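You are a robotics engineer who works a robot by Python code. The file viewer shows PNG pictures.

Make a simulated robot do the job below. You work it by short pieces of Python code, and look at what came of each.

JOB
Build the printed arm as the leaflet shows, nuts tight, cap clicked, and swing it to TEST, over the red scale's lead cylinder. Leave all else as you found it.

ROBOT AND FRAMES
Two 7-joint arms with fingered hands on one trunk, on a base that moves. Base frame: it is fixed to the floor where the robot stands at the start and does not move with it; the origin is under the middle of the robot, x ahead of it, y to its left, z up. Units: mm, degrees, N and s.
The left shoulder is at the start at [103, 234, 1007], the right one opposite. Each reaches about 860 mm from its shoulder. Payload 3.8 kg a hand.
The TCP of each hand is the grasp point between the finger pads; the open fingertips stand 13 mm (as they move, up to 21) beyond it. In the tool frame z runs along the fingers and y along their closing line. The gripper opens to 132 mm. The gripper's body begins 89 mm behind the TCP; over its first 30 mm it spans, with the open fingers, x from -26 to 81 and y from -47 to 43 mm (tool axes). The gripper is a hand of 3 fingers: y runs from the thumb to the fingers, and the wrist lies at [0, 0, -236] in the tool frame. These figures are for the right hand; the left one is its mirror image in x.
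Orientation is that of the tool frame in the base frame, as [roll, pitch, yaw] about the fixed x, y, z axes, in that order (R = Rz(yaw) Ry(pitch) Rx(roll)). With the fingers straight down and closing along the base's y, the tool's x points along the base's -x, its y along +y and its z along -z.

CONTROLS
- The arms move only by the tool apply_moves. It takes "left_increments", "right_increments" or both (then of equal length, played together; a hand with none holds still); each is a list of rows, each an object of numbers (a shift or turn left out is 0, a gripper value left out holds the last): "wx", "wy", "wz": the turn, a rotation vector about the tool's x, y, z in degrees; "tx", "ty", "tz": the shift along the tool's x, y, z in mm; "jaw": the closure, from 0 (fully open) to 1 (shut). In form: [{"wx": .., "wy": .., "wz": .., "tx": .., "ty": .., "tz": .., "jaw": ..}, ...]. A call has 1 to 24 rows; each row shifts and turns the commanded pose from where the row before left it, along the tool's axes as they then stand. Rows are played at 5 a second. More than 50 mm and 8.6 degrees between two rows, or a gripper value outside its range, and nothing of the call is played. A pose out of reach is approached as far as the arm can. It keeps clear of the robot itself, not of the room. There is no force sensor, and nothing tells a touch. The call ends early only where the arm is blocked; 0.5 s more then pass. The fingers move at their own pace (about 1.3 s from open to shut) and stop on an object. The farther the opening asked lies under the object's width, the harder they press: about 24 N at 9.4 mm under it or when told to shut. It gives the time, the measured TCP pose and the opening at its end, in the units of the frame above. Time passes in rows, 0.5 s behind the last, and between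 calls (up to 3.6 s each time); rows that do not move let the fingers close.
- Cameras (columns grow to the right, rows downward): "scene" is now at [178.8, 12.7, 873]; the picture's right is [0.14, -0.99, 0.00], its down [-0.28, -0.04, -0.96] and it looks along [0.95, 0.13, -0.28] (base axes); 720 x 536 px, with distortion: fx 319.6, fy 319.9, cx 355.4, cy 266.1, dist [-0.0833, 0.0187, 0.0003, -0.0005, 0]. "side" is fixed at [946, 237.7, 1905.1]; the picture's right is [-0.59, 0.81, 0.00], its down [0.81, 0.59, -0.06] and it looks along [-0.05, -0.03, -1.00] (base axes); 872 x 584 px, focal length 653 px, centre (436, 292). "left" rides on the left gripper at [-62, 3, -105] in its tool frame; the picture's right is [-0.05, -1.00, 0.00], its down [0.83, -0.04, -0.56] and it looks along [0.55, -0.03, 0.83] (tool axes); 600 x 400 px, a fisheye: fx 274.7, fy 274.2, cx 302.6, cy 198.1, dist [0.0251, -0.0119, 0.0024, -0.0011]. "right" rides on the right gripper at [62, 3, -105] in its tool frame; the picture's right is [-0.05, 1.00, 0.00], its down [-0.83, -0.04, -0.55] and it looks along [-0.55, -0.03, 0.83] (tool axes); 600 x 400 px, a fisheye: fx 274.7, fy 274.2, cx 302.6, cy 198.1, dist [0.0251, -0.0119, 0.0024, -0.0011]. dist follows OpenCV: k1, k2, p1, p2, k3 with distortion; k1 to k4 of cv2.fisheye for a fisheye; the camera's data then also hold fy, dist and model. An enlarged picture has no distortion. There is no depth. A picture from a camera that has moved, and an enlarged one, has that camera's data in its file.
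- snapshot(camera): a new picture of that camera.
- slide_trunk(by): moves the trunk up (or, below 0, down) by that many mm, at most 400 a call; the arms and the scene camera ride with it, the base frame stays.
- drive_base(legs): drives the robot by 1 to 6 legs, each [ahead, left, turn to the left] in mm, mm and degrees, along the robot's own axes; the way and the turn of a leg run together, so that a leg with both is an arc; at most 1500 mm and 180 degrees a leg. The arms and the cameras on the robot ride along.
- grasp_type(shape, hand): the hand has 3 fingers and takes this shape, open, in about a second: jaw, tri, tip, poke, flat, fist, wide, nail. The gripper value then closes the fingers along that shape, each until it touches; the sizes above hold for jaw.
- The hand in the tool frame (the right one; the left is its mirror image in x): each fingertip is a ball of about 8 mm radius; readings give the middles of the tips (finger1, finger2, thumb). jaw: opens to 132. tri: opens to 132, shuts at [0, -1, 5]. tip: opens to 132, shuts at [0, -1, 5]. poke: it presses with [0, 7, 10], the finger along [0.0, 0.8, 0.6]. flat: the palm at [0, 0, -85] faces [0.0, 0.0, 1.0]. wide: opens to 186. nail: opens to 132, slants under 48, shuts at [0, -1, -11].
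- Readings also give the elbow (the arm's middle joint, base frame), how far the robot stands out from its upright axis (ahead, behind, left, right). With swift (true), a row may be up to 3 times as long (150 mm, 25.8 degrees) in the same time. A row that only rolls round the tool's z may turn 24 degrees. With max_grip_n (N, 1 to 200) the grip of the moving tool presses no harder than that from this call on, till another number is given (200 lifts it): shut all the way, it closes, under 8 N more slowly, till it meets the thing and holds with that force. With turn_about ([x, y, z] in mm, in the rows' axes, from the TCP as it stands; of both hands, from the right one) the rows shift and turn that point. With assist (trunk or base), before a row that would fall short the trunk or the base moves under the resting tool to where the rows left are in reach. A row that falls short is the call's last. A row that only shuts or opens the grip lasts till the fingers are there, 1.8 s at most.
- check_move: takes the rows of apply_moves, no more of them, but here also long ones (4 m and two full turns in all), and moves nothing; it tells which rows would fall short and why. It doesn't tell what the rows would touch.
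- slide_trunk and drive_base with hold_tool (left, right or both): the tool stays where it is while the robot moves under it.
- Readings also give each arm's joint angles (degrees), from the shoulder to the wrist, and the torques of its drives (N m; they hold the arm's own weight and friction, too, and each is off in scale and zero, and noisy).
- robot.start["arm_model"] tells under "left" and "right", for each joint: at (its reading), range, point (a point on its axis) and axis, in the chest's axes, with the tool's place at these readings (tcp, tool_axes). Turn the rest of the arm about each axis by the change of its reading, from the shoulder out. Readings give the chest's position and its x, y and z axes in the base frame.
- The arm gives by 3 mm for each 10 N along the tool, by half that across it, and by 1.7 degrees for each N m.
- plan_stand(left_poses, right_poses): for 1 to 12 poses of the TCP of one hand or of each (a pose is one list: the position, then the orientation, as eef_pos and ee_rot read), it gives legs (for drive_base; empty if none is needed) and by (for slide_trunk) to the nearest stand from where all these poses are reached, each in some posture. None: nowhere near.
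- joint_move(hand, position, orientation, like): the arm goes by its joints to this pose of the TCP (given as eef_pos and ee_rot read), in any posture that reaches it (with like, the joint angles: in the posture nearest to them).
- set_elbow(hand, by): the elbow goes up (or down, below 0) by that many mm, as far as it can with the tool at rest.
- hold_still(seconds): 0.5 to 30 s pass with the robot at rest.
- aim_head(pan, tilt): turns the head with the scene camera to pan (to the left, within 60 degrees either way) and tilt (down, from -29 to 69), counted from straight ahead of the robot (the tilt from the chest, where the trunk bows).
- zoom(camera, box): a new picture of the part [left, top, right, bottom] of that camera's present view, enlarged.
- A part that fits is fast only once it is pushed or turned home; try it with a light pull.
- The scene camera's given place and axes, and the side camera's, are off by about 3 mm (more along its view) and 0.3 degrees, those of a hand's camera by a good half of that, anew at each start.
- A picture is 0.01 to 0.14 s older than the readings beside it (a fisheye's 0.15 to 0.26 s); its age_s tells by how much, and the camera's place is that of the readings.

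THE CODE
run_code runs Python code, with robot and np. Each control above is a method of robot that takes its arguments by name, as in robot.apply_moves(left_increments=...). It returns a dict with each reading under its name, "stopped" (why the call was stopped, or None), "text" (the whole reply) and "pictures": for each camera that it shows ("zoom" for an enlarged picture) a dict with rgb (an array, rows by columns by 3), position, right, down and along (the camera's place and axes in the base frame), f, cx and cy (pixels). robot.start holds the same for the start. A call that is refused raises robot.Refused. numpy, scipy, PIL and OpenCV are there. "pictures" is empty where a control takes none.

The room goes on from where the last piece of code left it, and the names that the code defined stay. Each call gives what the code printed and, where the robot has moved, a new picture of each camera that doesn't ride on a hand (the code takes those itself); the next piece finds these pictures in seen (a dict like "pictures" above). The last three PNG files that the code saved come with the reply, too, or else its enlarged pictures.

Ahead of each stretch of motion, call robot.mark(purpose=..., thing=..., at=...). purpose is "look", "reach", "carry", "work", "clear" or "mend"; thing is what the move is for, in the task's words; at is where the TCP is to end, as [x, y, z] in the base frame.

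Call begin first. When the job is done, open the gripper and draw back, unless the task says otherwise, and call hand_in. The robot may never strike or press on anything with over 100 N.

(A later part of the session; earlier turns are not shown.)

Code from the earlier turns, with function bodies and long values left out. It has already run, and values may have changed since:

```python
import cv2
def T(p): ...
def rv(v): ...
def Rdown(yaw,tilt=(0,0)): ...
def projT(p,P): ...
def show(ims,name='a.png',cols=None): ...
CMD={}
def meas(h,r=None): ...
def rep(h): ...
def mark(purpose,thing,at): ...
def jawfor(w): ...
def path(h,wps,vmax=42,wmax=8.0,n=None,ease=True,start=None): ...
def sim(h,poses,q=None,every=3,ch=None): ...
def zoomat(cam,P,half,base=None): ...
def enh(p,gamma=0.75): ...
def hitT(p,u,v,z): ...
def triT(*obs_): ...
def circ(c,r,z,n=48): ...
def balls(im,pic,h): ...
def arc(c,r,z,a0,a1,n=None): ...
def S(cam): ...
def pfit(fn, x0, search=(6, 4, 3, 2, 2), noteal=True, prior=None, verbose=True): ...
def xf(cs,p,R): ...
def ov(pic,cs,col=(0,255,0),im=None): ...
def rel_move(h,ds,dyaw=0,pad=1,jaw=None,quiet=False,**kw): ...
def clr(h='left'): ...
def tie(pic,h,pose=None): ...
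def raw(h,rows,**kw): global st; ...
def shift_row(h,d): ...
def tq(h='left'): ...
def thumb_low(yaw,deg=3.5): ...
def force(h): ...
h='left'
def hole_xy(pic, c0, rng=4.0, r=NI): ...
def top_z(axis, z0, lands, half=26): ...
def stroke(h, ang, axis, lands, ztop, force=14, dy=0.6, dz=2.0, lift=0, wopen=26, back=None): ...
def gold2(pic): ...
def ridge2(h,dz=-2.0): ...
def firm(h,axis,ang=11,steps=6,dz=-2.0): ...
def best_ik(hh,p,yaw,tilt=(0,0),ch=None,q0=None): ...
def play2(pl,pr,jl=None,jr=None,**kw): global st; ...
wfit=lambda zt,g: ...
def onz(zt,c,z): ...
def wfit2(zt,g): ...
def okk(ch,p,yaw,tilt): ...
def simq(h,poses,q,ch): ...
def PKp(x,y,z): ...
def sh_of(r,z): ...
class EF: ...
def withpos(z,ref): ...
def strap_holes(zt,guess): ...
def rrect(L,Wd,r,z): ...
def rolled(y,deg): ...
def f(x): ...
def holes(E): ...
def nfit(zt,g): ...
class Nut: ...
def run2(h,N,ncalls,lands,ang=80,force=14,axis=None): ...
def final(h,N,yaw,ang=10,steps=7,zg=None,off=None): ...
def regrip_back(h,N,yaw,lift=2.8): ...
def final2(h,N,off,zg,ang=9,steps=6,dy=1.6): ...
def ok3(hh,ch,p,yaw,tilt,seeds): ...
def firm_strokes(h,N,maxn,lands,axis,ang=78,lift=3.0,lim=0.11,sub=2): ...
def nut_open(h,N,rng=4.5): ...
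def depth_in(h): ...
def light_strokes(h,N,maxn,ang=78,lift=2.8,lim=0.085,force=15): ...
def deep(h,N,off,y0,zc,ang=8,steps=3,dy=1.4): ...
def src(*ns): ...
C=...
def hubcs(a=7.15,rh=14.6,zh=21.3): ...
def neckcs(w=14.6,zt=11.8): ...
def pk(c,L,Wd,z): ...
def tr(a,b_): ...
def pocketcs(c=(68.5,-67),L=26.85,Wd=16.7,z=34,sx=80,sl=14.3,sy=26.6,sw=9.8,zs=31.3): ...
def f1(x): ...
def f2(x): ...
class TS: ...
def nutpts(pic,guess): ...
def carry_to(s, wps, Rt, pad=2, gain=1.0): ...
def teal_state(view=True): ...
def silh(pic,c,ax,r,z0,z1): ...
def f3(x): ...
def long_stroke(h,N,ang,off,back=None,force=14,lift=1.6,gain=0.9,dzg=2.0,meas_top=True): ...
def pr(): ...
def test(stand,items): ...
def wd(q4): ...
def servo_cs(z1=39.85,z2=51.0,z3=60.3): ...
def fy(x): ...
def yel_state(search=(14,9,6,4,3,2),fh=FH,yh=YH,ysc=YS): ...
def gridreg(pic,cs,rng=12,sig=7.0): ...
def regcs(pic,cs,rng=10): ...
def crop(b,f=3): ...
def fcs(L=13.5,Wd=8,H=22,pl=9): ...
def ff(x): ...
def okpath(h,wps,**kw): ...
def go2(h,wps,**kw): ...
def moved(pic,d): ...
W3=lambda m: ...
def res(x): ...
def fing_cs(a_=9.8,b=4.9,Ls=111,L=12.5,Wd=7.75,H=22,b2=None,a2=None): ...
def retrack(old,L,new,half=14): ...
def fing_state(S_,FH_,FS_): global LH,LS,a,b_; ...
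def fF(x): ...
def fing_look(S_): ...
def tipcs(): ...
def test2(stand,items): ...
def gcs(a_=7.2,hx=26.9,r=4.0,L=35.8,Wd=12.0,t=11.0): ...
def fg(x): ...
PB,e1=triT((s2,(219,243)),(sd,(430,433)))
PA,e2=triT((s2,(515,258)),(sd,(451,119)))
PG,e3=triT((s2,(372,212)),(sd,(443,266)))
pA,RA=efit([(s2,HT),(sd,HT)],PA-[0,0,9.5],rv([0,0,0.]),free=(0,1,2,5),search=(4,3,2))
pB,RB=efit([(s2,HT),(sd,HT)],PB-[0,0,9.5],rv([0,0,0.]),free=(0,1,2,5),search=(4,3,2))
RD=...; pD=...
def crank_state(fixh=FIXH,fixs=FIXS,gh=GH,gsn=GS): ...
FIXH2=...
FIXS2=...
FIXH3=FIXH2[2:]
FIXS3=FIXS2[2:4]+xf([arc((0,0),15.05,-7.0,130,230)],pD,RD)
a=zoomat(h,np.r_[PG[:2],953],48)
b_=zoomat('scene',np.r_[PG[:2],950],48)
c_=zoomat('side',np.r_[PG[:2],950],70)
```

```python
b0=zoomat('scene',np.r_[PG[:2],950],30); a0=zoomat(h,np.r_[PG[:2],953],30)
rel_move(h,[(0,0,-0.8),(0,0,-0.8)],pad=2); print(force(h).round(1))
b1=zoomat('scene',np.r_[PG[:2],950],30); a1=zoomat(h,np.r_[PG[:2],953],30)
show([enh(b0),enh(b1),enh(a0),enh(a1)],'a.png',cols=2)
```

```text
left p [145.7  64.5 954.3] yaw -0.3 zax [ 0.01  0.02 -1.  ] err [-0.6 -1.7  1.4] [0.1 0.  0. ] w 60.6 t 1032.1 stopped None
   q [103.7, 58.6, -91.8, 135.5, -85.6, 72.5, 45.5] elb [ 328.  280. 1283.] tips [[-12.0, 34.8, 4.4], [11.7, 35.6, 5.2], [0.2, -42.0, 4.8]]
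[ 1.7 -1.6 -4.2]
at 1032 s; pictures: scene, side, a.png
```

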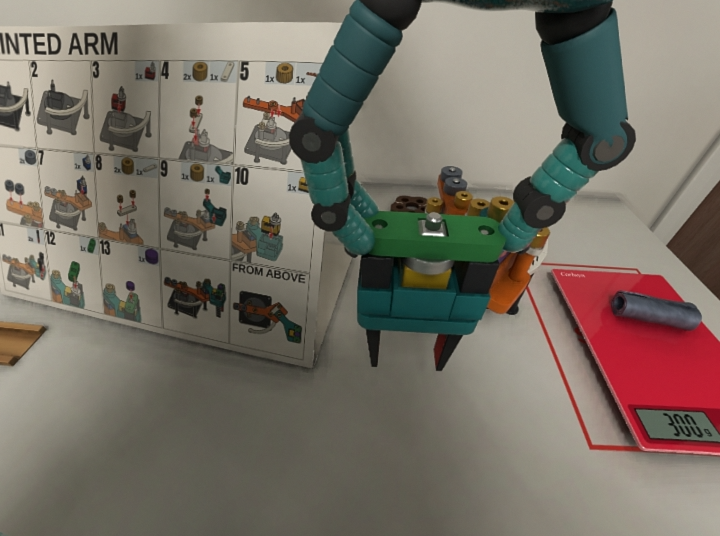

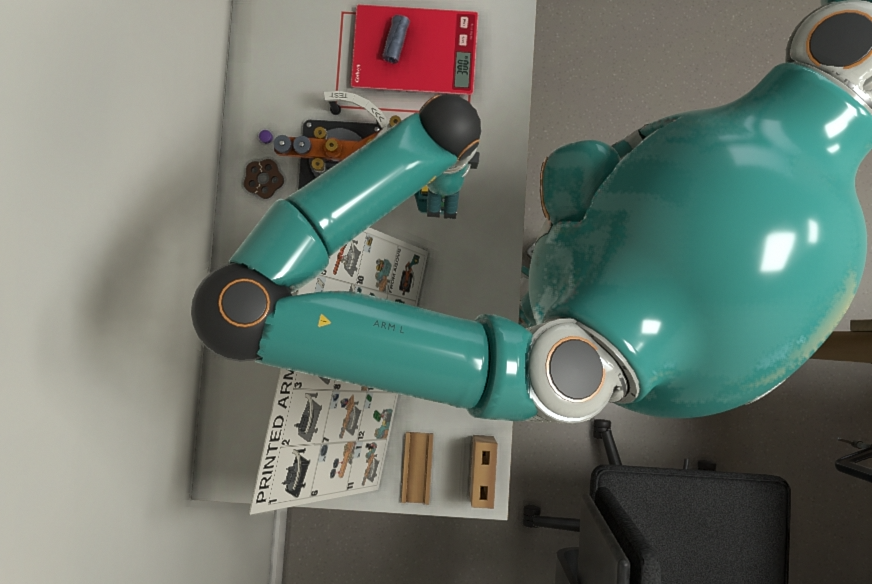

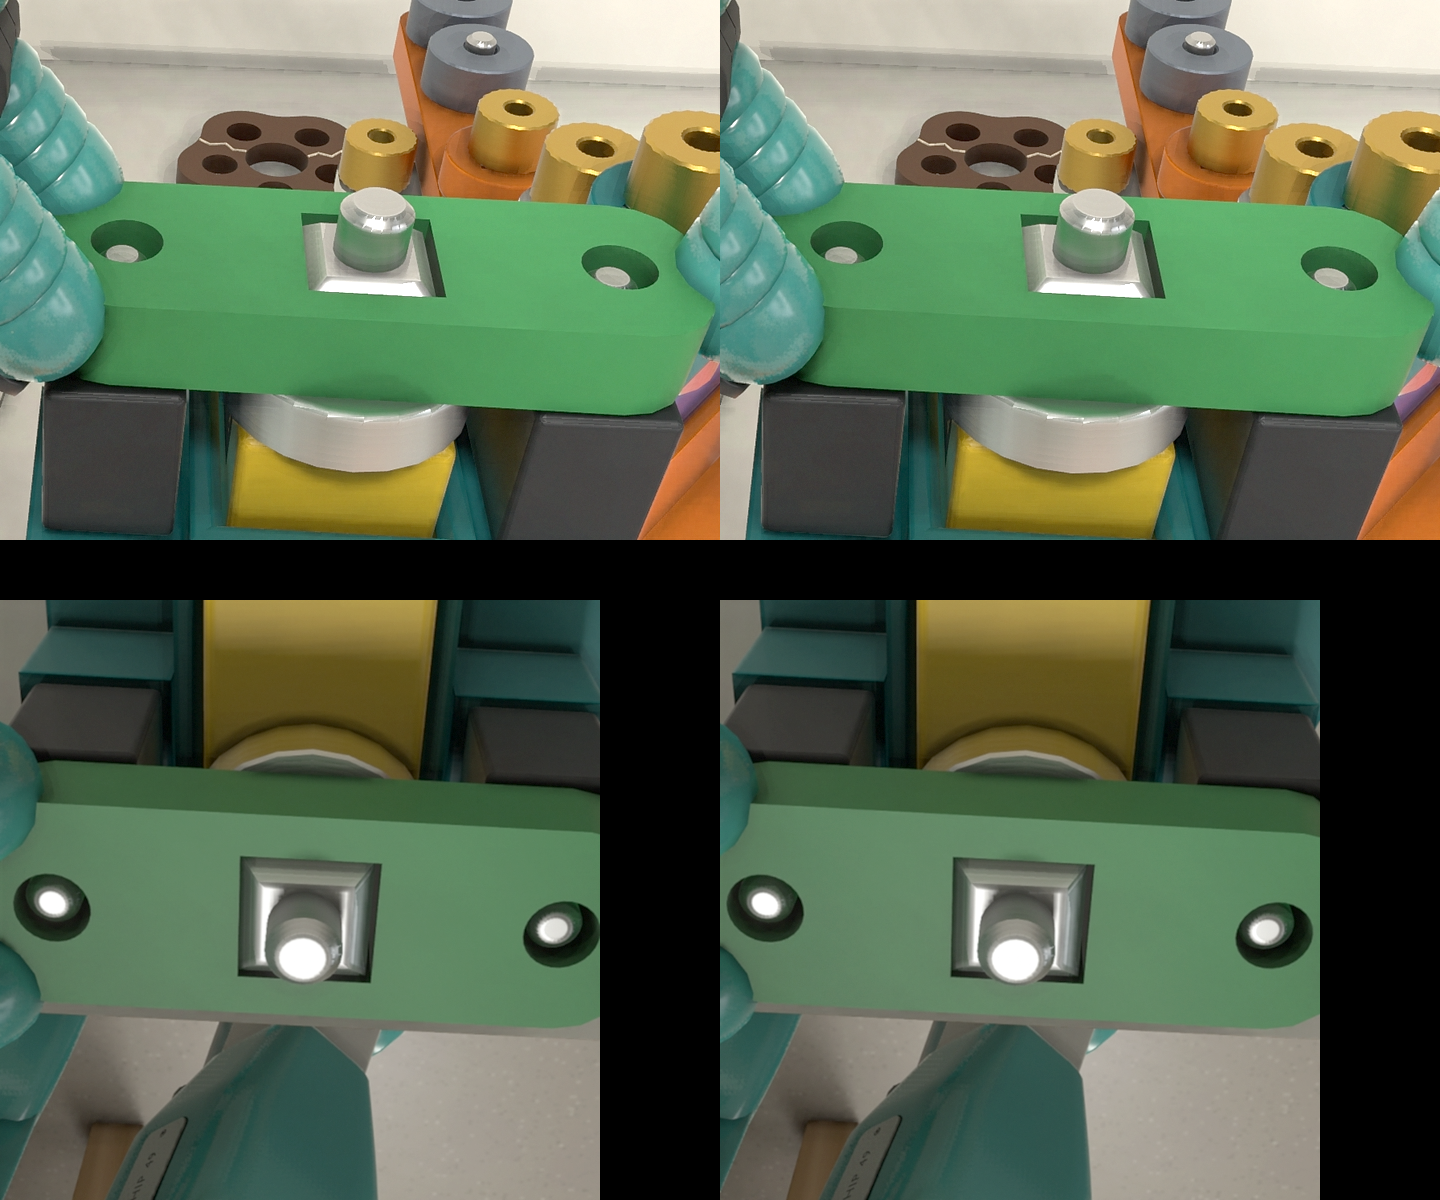

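```python
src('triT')
hs=np.array([(302,213),(430,221),(445,297),(308,291)],float); hh_=np.array([(240,857),(381,865),(371,982),(238,976)],float)-[0,600]
# scene: far-left(+X,+Y), far-right(+X,-Y), near-right(-X,-Y), near-left(-X,+Y); hand: top = +X, left=+Y
a0t=a0
C=[triT([(b0,u),(a0t,v)]) for u,v in zip(hs,hh_)]
print(C)
print(triT([(b0,(378,204)),(a0t,(302,359))]))
print(triT([(b0,(122,254)),(a0t,(51,303))]),triT([(b0,(612,277)),(a0t,(552,329))]))
print(triT([(b0,(127,242)),(a0t,(52,307))]),triT([(b0,(620,268)),(a0t,(561,334))]))
print(pA,pB,pD)
```

```text
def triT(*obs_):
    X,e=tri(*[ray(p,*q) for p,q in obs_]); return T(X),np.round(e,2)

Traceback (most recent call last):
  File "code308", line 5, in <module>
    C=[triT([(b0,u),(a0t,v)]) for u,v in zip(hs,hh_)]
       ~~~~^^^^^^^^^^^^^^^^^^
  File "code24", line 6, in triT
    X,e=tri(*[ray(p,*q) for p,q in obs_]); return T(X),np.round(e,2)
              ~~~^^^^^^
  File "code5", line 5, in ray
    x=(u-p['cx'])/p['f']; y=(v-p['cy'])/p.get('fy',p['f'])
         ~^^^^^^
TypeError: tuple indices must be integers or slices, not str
at 1032 s; pictures: none, as the robot has not moved
```

```python
C=[triT((b0,u),(a0t,v)) for u,v in zip(hs,hh_)]
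for c in C: print(c[0].round(2),c[1])
print('peg',triT((b0,(378,204)),(a0t,(302,359))))
print('pins',triT((b0,(122,254)),(a0t,(51,303))),triT((b0,(612,277)),(a0t,(552,329))))
print('holes',triT((b0,(127,242)),(a0t,(52,307))),triT((b0,(620,268)),(a0t,(561,334))))
print(pA,pB,pD,PA,PB,PG)
```

```text
[151.65  73.37 953.8 ] [0.13 0.13]
[151.49  58.93 953.66] [0.19 0.19]
[137.34  58.96 953.55] [0.07 0.07]
[137.2   73.46 953.49] [0.03 0.03]
peg (array([143.99,  66.59, 960.5 ]), array([0.08, 0.08]))
pins (array([144.23,  93.57, 952.06]), array([0.01, 0.01])) (array([144.26,  39.92, 952.28]), array([0.34, 0.34]))
holes (array([144.56,  93.12, 953.51]), array([0.04, 0.04])) (array([144.4 ,  39.25, 953.46]), array([0.25, 0.25]))
[146.18  39.56 941.74] [145.83  94.26 941.85] [145.82  66.82 942.76] [146.07  39.66 951.41] [146.14  93.95 951.35] [145.8   67.09 960.  ]
at 1032 s; pictures: none, as the robot has not moved
```

```python
CAP=np.array([465.1,-36.3,772.5])
z_=zoomat('side',CAP,110); z2=zoomat('side',CAP,25)
show([enh(z_),enh(z2)],'a.png')
p0=CMD[h][0]+[0,0,30]
wps=[(np.array([230,30,990.]),-15,(1,0)),(np.array([400,-35,940.]),-50,(0,0)),(np.array([460,-42,880.]),-60,thumb_low(-60,2)),(np.array([464,-37,825.]),-60,thumb_low(-60,2)),(CAP+[0,0,2],-60,thumb_low(-60,2))]
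poses,y=path(h,wps,start=(p0,CMD[h][1])); print(len(poses)); sim(h,poses,every=2)
```

```text
13
0 [166.  57. 986.] [106.  62. -89. 132. -80.  75.  35.] 0.0 elb [ 323.  295. 1299.] clr 243.0
2 [239.  26. 990.] [103.  63. -89. 117. -78.  78.   6.] 0.0 elb [ 327.  301. 1288.] clr 225.0
4 [310.  -5. 977.] [100.  59. -88. 101. -79.  79. -22.] 0.0 elb [ 330.  286. 1269.] clr 208.0
6 [380. -31. 950.] [ 96.  54. -88.  82. -79.  78. -50.] 0.0 elb [ 331.  259. 1241.] clr 190.0
8 [445. -41. 907.] [ 91.  46. -89.  62. -81.  77. -75.] 0.0 elb [ 325.  225. 1206.] clr 162.0
10 [464. -37. 832.] [ 85.  40. -90.  51. -82.  71. -83.] 0.0 elb [ 317.  206. 1160.] clr 111.0
12 [465. -36. 774.] [ 80.  34. -90.  42. -83.  67. -87.] 0.0 elb [ 302.  190. 1122.] clr 69.0
at 1032 s; pictures: a.png
```

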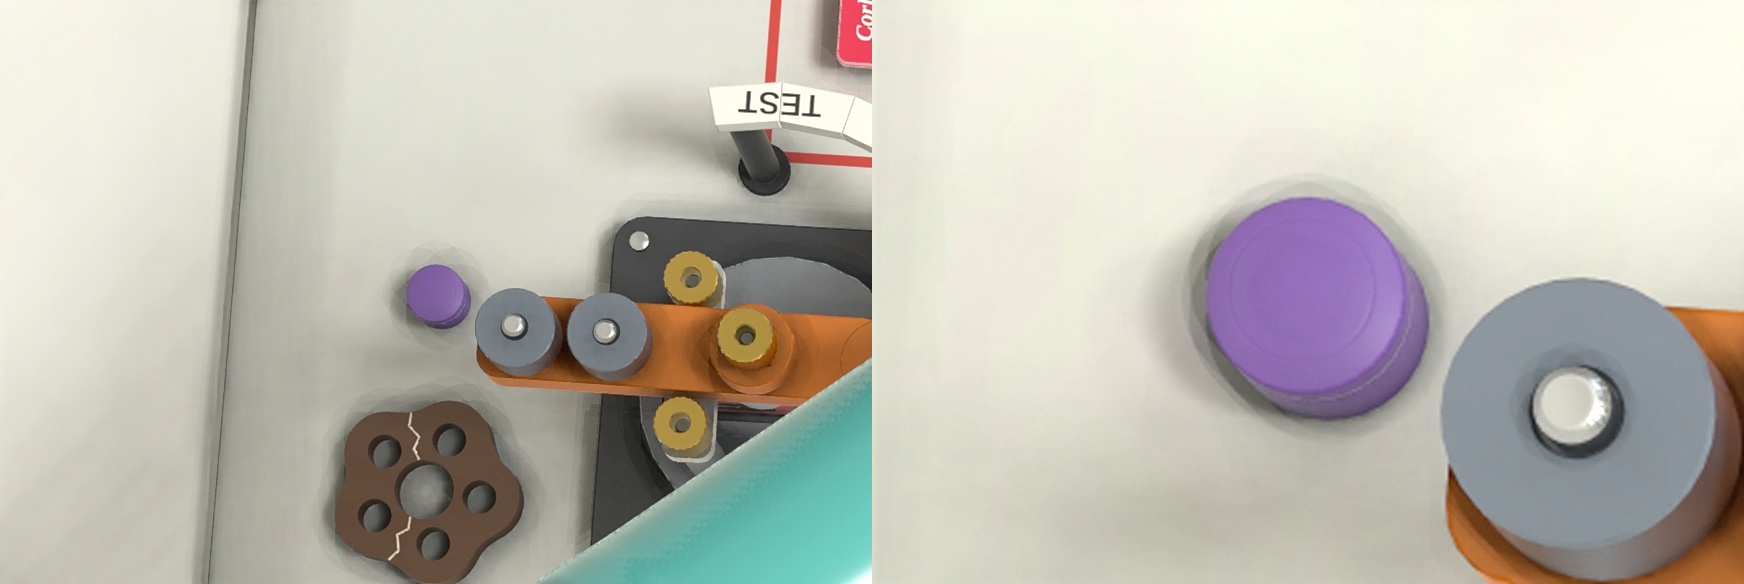

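```python
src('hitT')
for nm,uv,zz in [('cw peg',(514,326),872),('cw edge',(475,330),866),('arm end',(477,352),852),('cap top',(435,293),772.5),('wheel',(448,402),770)]:
    print(nm,np.round(hitT(z_,*uv,zz),1))
mark('clear','green crank',CMD[h][0]+[0,0,28])
rel_move(h,[(0,0,0.8),(0,0,0.8),(0,0,2),(0,0,8),(0,0,16)],pad=0,jaw=[jawfor(76),None,None,None,None])
a=zoomat(h,np.r_[PG[:2],953],48); b_=zoomat('scene',np.r_[PG[:2],950],40)
show([enh(a),enh(b_)],'a.png')
```

```text
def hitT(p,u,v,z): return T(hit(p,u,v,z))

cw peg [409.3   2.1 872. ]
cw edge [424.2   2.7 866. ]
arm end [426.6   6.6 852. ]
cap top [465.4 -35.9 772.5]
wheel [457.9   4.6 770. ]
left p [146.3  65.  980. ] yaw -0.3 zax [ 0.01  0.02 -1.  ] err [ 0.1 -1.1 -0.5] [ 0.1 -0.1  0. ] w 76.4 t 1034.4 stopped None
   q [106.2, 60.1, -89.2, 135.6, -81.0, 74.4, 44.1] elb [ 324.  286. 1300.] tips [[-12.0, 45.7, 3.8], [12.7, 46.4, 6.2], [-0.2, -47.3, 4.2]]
at 1034 s; pictures: scene, side, a.png
```

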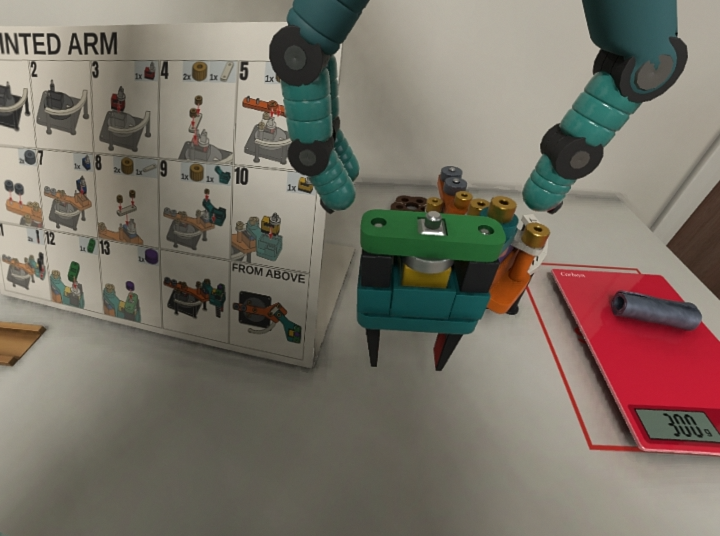

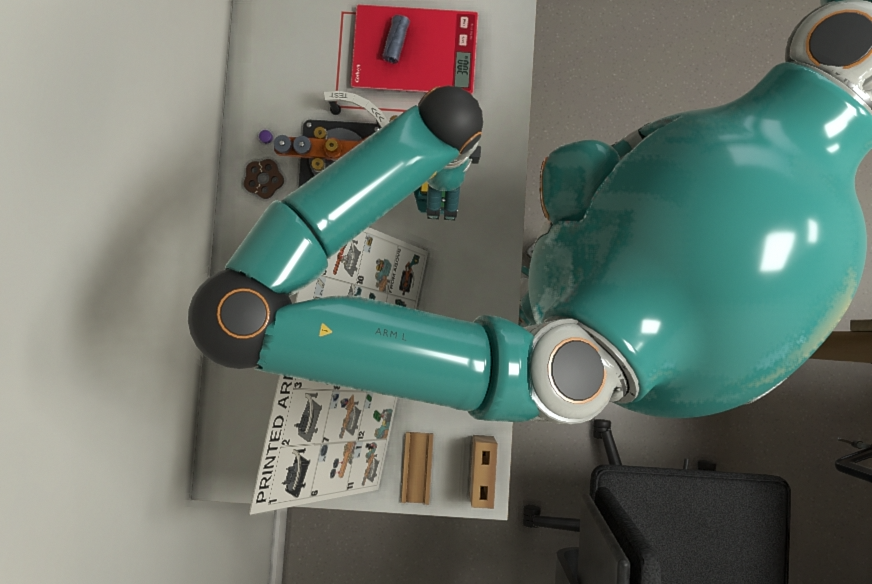

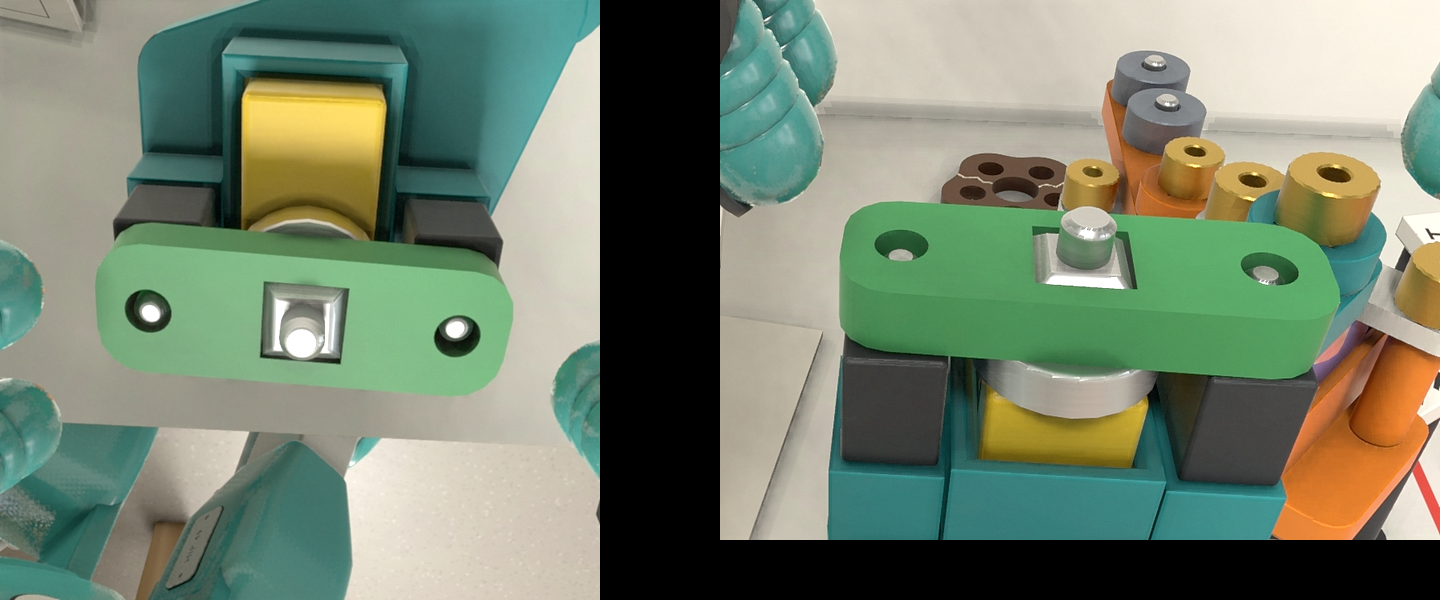

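```python
refH,refS=tie(a,h),b_
CAP=np.array([465.4,-35.9,772.5]); YC=-60; TC=thumb_low(YC,2)
mark('reach','purple cap',CAP+[0,0,2])
wps=[(np.array([230,30,992.]),-15,(1,0)),(np.array([400,-38,945.]),-50,(0,0)),(np.array([464,-46,885.]),YC,TC),(np.array([467,-40,815.]),YC,TC)]
go2(h,wps,jaw=[None,None,jawfor(42)],pad=2); print('clr',clr())
zt=zoomat(h,CAP,35); z2=zoomat('side',CAP,110); show([enh(zt),enh(z2),S(h)['rgb']],'a.png',cols=2)
```

```text
12 every row is in reach
left p [465.9 -40.1 816.5] yaw -60.0 zax [ 0.03  0.02 -1.  ] err [-1.1 -0.1  1.5] [ 0.1 -0.2  0. ] w 41.8 t 1037.5 stopped None
   q [83.2, 37.8, -89.0, 47.5, -83.4, 70.8, -84.4] elb [ 315.  199. 1146.] tips [[-11.0, 29.1, 5.6], [11.8, 28.6, 4.5], [0.1, -29.9, 3.3]]
clr 98.60791529407732
at 1038 s; pictures: scene, side, a.png
```

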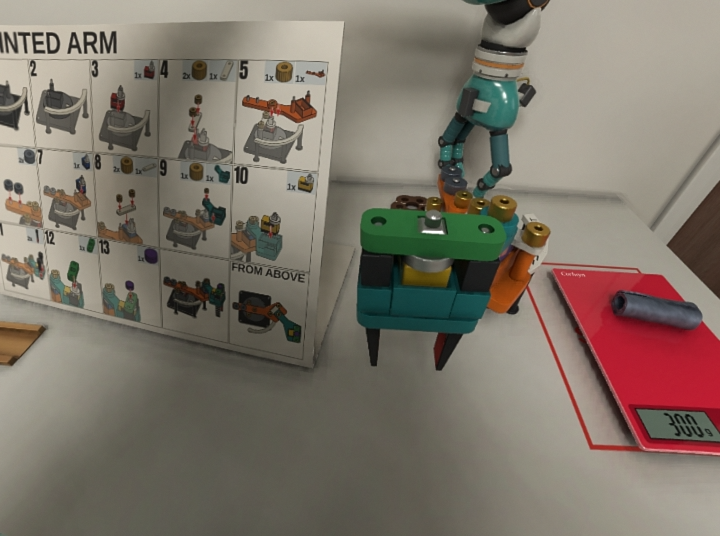

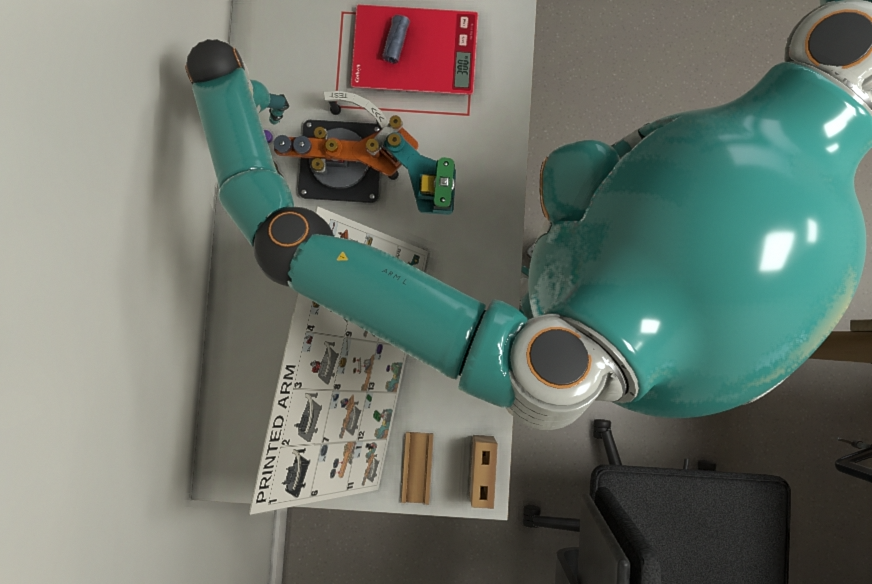

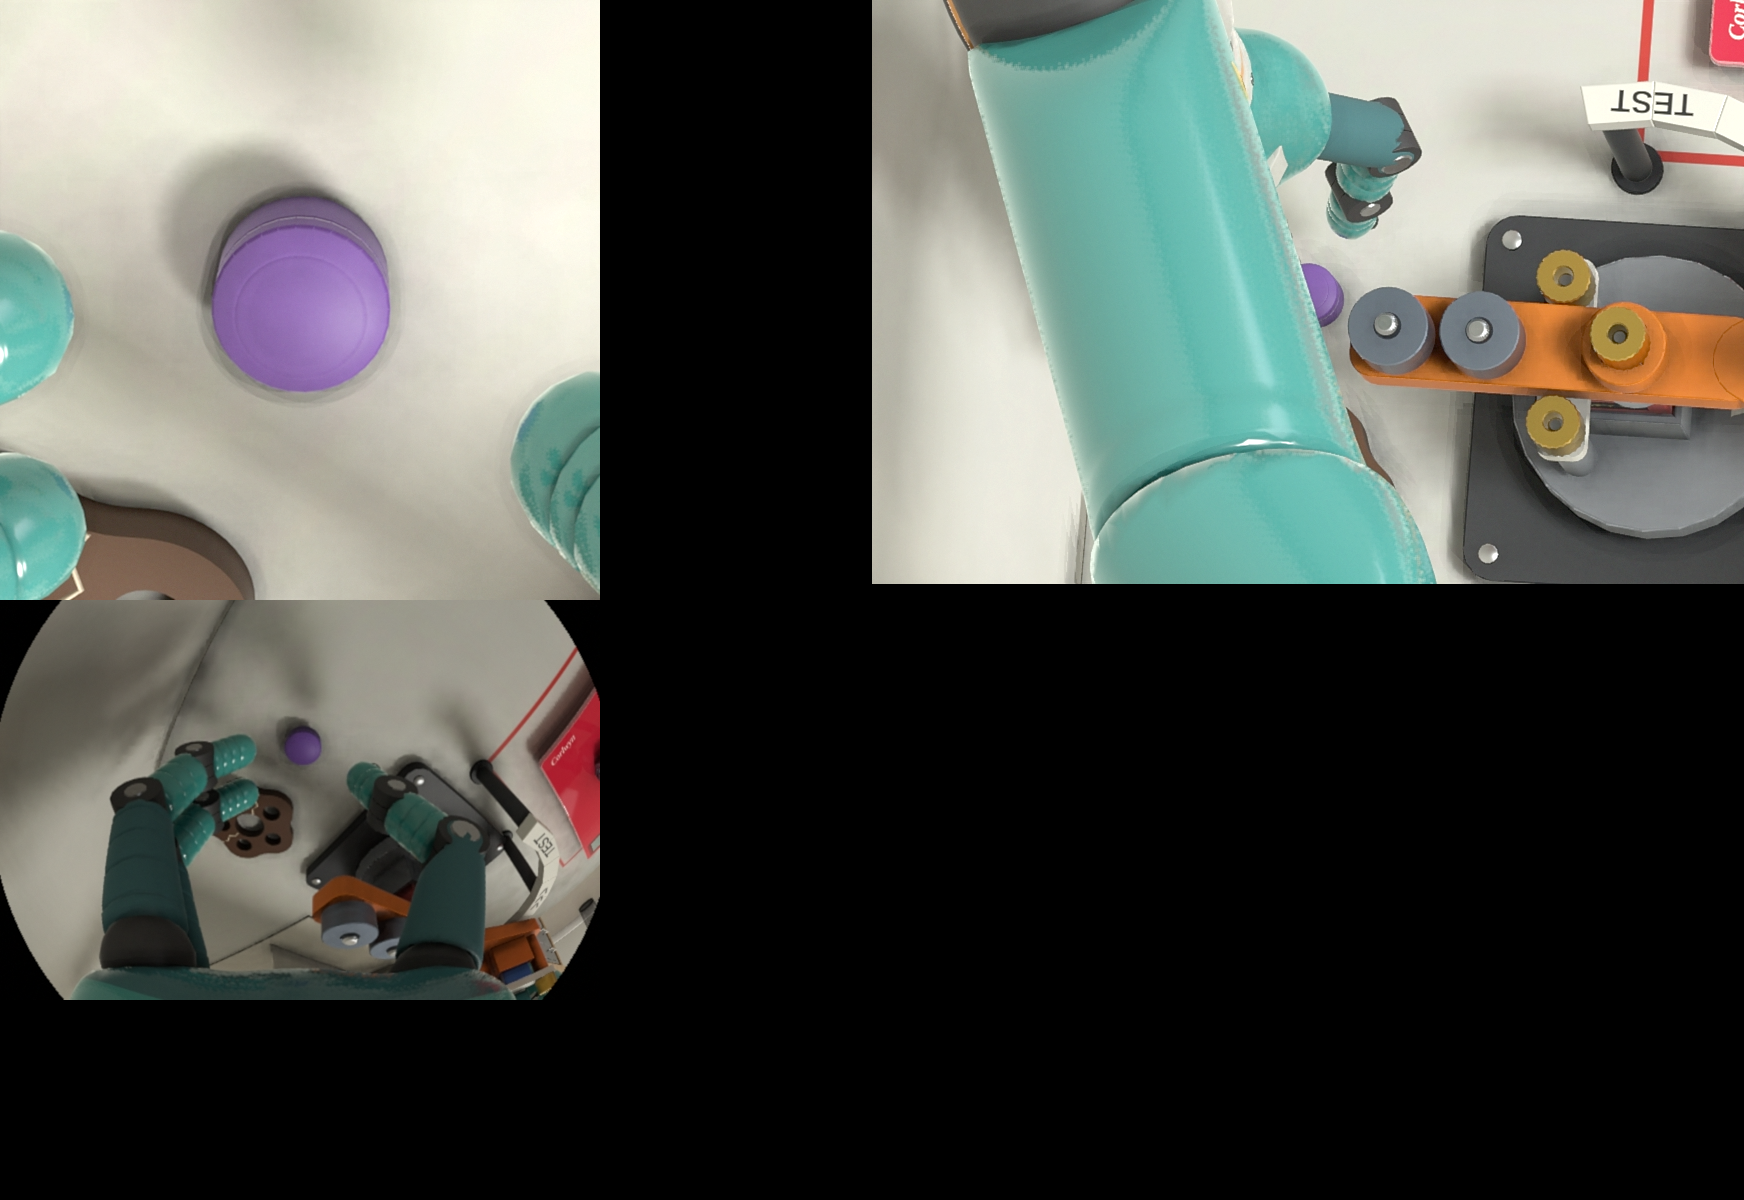

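```python
def capcs(p,c,R,r,hh,top=True,span=75):
    v=R.T@(T(p['position'])-c); az=np.degrees(np.arctan2(v[1],v[0]))
    cs=[circ((0,0),r,-0.2),arc((0,0),r,-hh+0.1,az-span,az+span)]
    return xf(cs,c,R)
zt=tie(zt,h)
x=pfit(lambda x:[(zt,capcs(zt,np.array([x[0],x[1],760.7+x[3]]),np.eye(3),x[2],x[3],span=55))],[465.4,-35.9,10.2,11.8],search=(14,9,6,3,2))
im=ov(zt,capcs(zt,np.array([x[0],x[1],760.7+x[3]]),np.eye(3),x[2],x[3],span=55))
print(hitT(z_,435,293,760.7+x[3]))
show([cv2.resize(im[150:450,150:450],None,fx=3,fy=3,interpolation=cv2.INTER_CUBIC),cv2.resize(enh(zt)[150:450,150:450],None,fx=3,fy=3,interpolation=cv2.INTER_CUBIC)],'a.png'); xc=x
```

```text
pfit [465.2  -36.44  10.79  11.12] n 126 med 0.43
[465.63 -36.14 771.82]
at 1038 s; pictures: a.png
```

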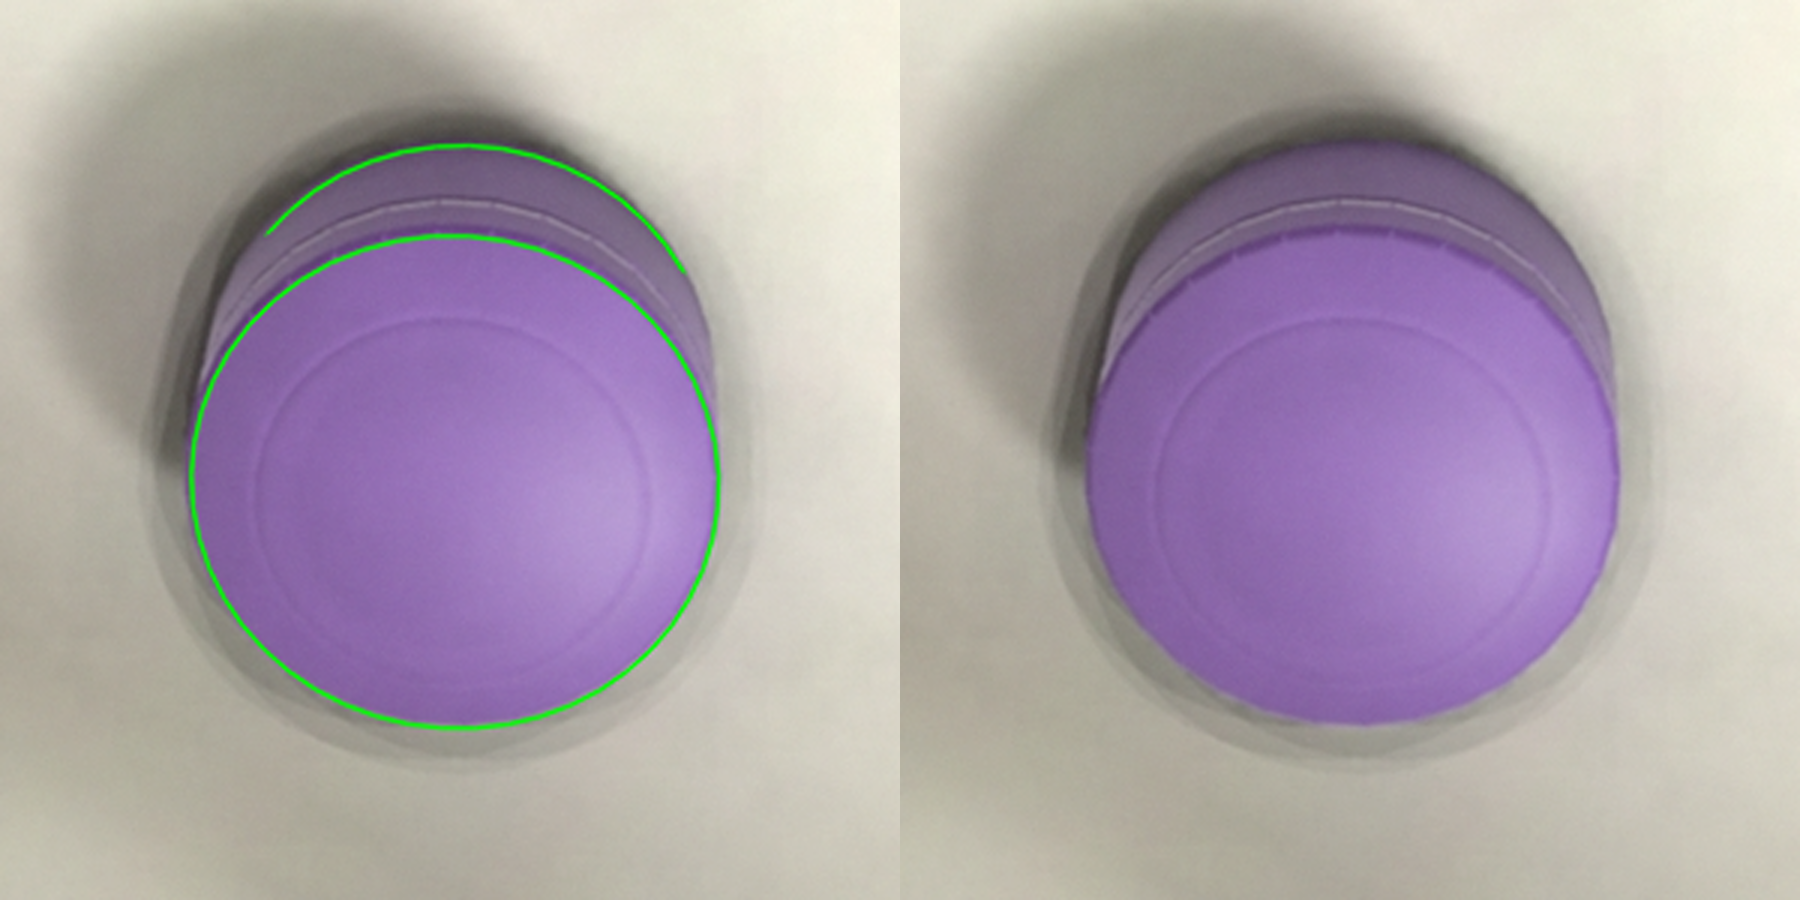

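```python
CR,CH=10.85,11.4
CAP=np.array([465.2,-36.4,760.7+CH])
def fitcap(pics,c0,t0=(0,0),free=(0,1),search=(10,7,5,3,2),prior=None):
    x0=np.r_[c0,t0].astype(float); free=list(free)
    def full(v): x=x0.copy(); x[free]=v; return x
    def fn(v):
        x=full(v); R=rv([x[3],x[4],0]); return [(p,capcs(p,x[:3],R,CR,CH,span=55)) for p in pics]
    v=pfit(fn,x0[free],search=search,prior=prior); x=full(v)
    return x[:3],x[3:],[ov(*w) for w in fn(v)]
Rc=Rdown(YC,TC); tc=CAP-Rc@np.array([0,1.5,0])+[0,0,1.8]
go2(h,[(tc+[0,0,14],YC,TC),(tc+[0,0,2.5],YC,TC)],vmax=18,jaw=[jawfor(36)],pad=3); print('clr',clr())
zt=tie(zoomat(h,meas(h)[0]+[0,0,-3],30),h); c2,_,ims=fitcap([zt],CAP); pm,Rm_=meas(h); print(c2,'in tool',(Rm_.T@(c2-pm)).round(2))
show([balls(ims[0],zt,h),enh(zoomat('side',CAP,110))],'a.png')
```

```text
4 every row is in reach
left p [463.2 -38.2 775.6] yaw -60.0 zax [ 0.03  0.02 -1.  ] err [-0.7 -1.1 -0.7] [ 0.1 -0.2  0. ] w 35.8 t 1039.0 stopped None
   q [79.9, 34.5, -89.3, 43.0, -84.1, 67.7, -86.1] elb [ 305.  190. 1120.] tips [[-12.7, 26.5, 4.2], [11.4, 26.0, 4.8], [-0.1, -27.4, 3.9]]
clr 70.25802330570566
pfit [465.9  -37.07] n 99 med 0.80
[465.9  -37.07 772.1 ] in tool [-0.36  2.78  3.61]
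at 1039 s; pictures: scene, side, a.png
```

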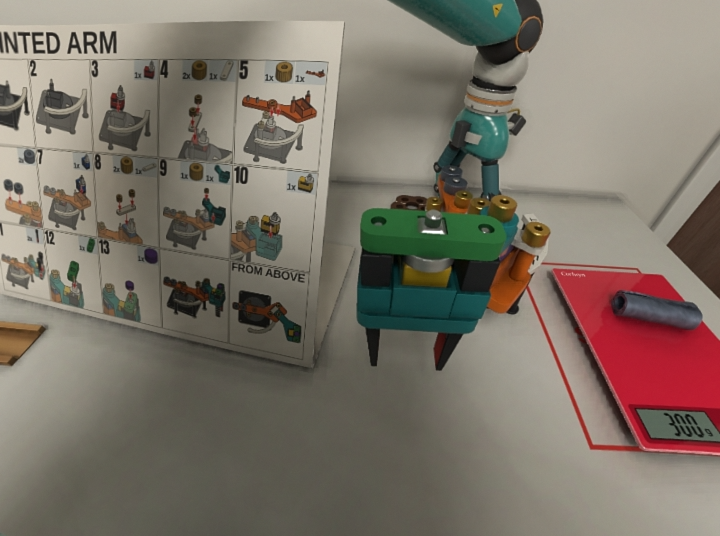

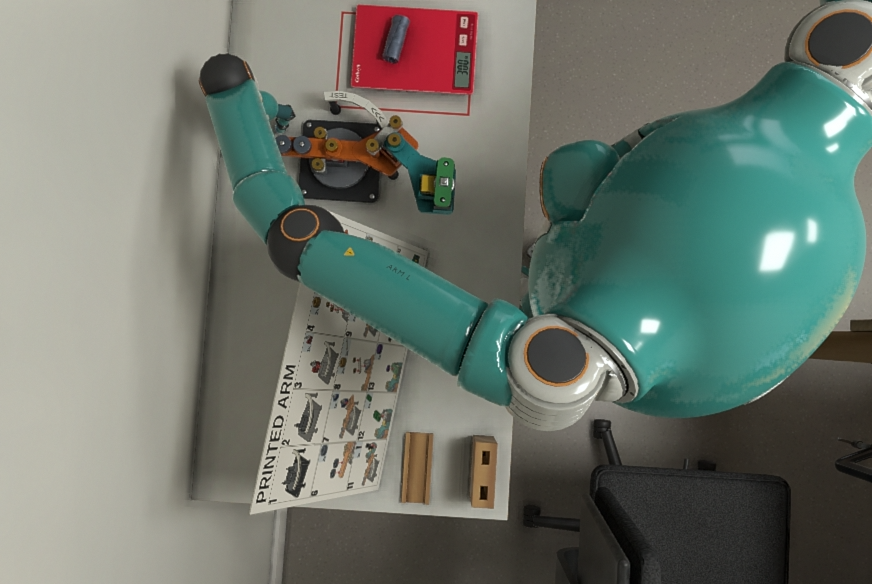

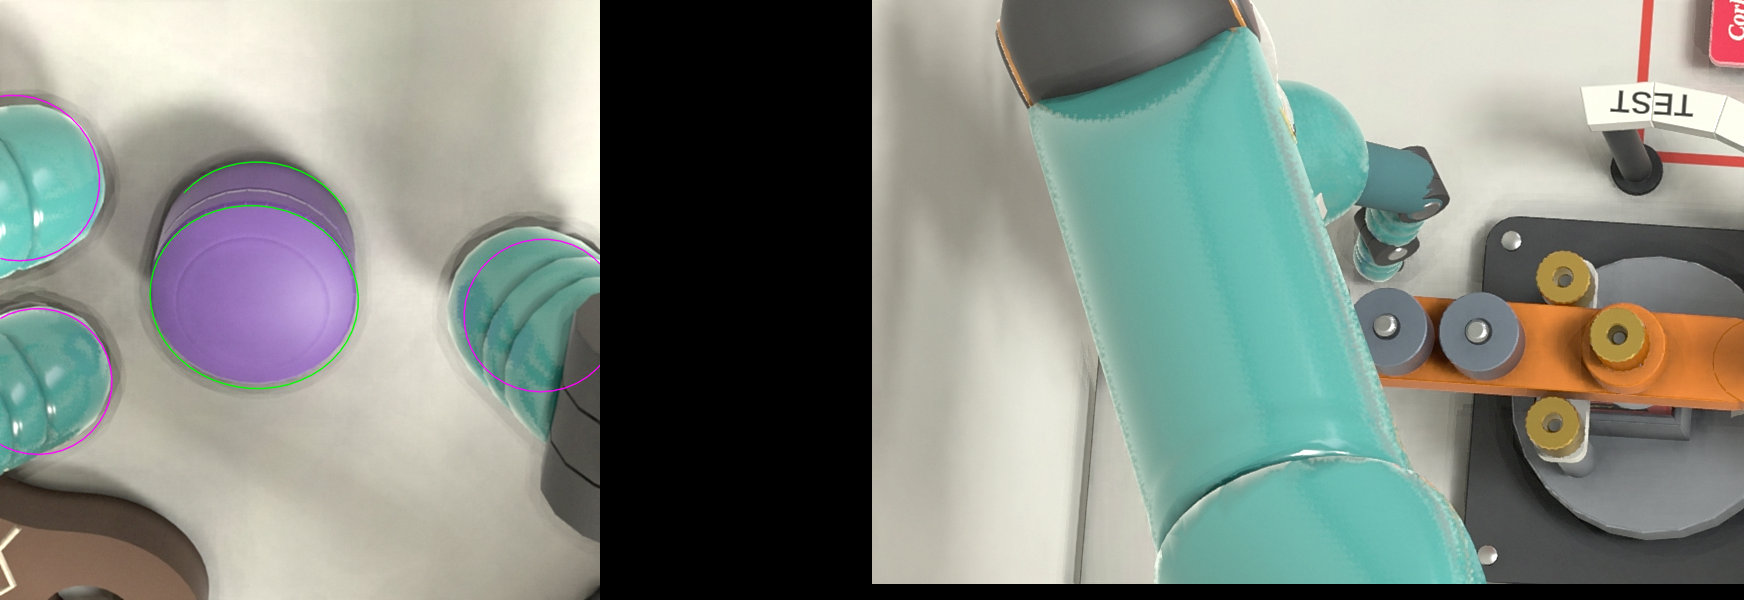

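```python
c3,_,ims=fitcap([zt],c2,free=(0,1,2),search=(6,4,3,2)); rn=Rm_.T@(c3-pm); print(rn.round(2))
rn=(rn+Rm_.T@(c2-pm))/2; d=Rm_@(rn-[0,1.5,1.8]); print('step',d.round(2)); assert np.linalg.norm(d)<5
raw(h,[shift_row(h,d),dict(tz=0.0),dict(jaw=1.0)],max_grip_n=13); rep(h)
zt=tie(zoomat(h,meas(h)[0]+[0,0,-3],30),h); pm,Rm_=meas(h)
c3,_,ims=fitcap([zt],pm+Rm_@[0,1.5,2.0],free=(0,1,2),search=(12,8,6,4,3,2)); print('in tool',(Rm_.T@(c3-pm)).round(2))
show([balls(ims[0],zt,h),enh(zt)],'a.png')
```

```text
pfit [465.43 -36.1  769.66] n 123 med 0.51
[0.71 2.77 6.05]
step [ 1.12  0.85 -2.98]
left p [465.6 -39.3 775.3] yaw -60.1 zax [ 0.03  0.02 -1.  ] err [ 0.6 -3.   1.9] [-0.1  0.2 -0.1] w 12.9 t 1041.0 stopped None
   q [79.7, 34.2, -89.1, 42.0, -83.8, 67.7, -87.0] elb [ 304.  189. 1122.] tips [[-12.0, 13.2, 5.3], [11.6, 14.3, 6.2], [0.3, -17.9, 4.8]]
pfit [467.1  -39.37 773.26] n 66 med 0.99
in tool [-0.84  1.18  2.07]
at 1041 s; pictures: scene, side, a.png
```

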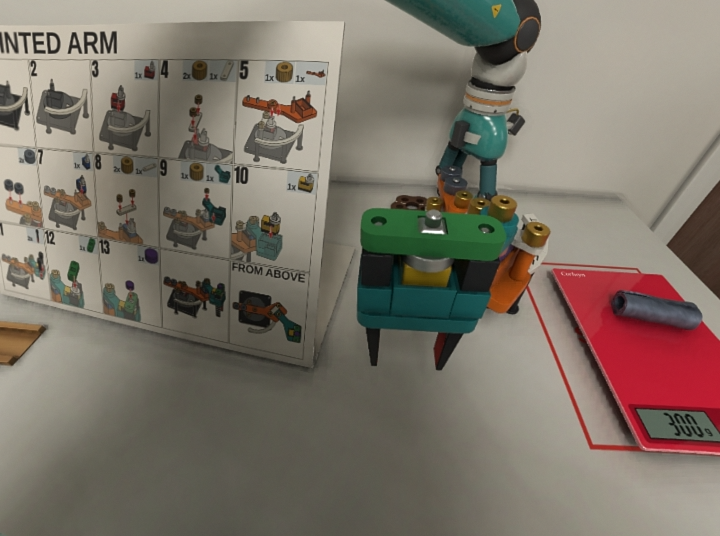

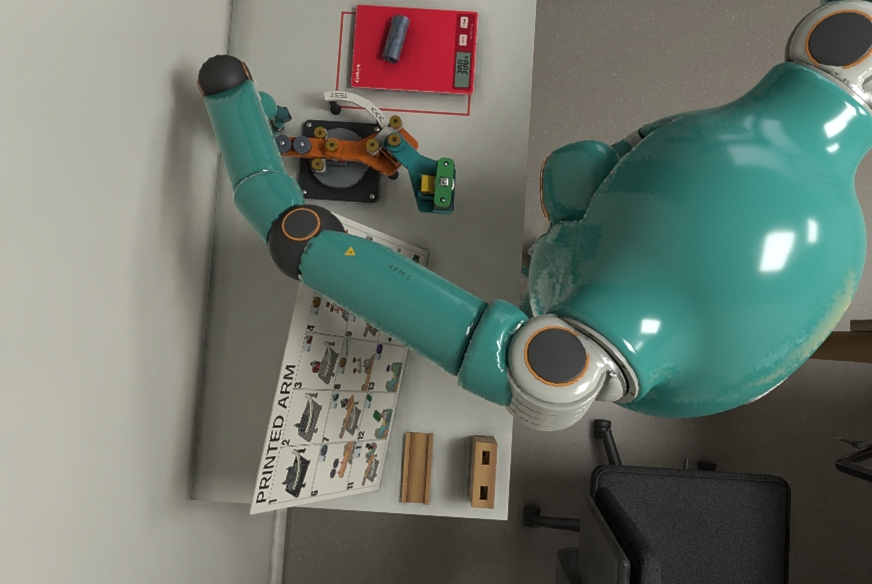

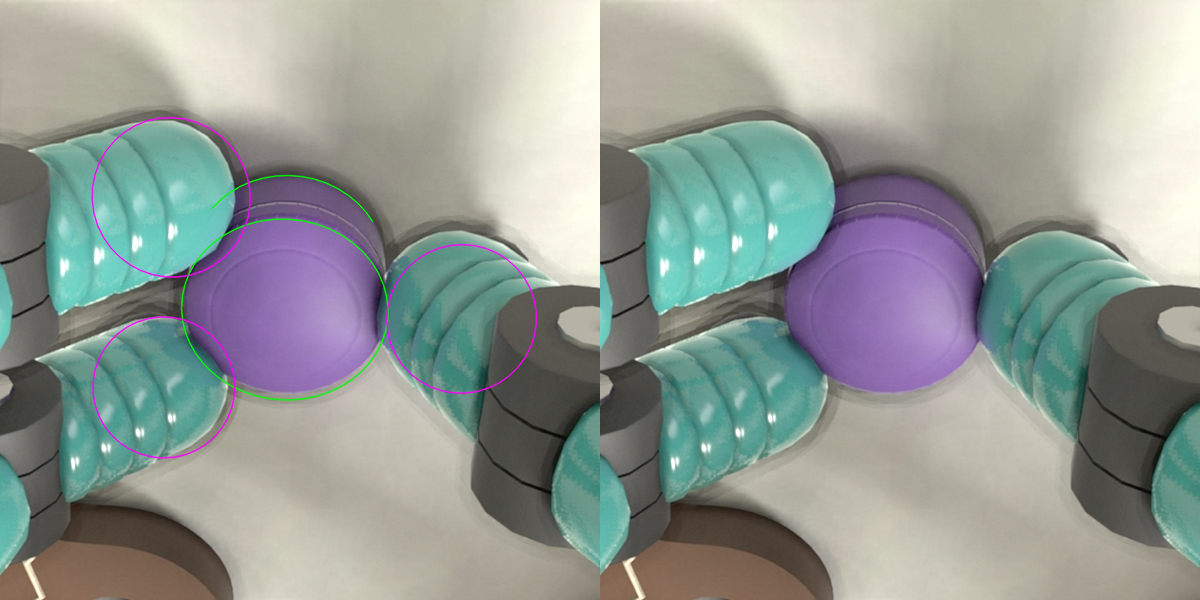

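```python
def purple(p):
    a=np.asarray(p['rgb']).astype(np.float32); a=cv2.GaussianBlur(a,(0,0),0.8)
    return ((a[...,0]+a[...,2])/2-a[...,1])/(a.sum(-1)/3+8)
def capsil(p,c,R,r=11.0,hh=11.6,ch=0.35):
    P=np.vstack([circ((0,0),r-ch,0,90),circ((0,0),r,-ch,90),circ((0,0),r,-hh+ch,90),circ((0,0),r-ch,-hh,90)])@R.T+c
    return cv2.convexHull(projT(p,P).astype(np.float32))
def capedge(p,th=0.1,blk=3):
    m=purple(p); a=np.asarray(p['rgb']).astype(np.float32)
    mk=(m>th).astype(np.uint8); n,lab,stt,_=cv2.connectedComponentsWithStats(mk); k=1+stt[1:,4].argmax(); mk=(lab==k).astype(np.uint8)
    cnt=max(cv2.findContours(mk,cv2.RETR_EXTERNAL,cv2.CHAIN_APPROX_NONE)[0],key=len)[:,0,:]
    tl=((a[...,1]-a[...,0])/(a.sum(-1)/3+8)>0.15).astype(np.uint8); tl=cv2.dilate(tl,np.ones((2*blk+7,2*blk+7),np.uint8))
    return cnt[tl[cnt[:,1],cnt[:,0]]==0].astype(float)
m=purple(zt); e=capedge(zt,0.12)
im=enh(zt); 
for u,v in e.astype(int): im[v,u]=(0,255,0)
mm=np.clip((m+0.1)*400,0,255).astype(np.uint8)
show([cv2.resize(im[120:480,100:460],None,fx=2.5,fy=2.5,interpolation=cv2.INTER_CUBIC),cv2.resize(np.dstack([mm]*3)[120:480,100:460],None,fx=2.5,fy=2.5,interpolation=cv2.INTER_CUBIC)],'a.png')
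```

```text
at 1041 s; pictures: a.png
```

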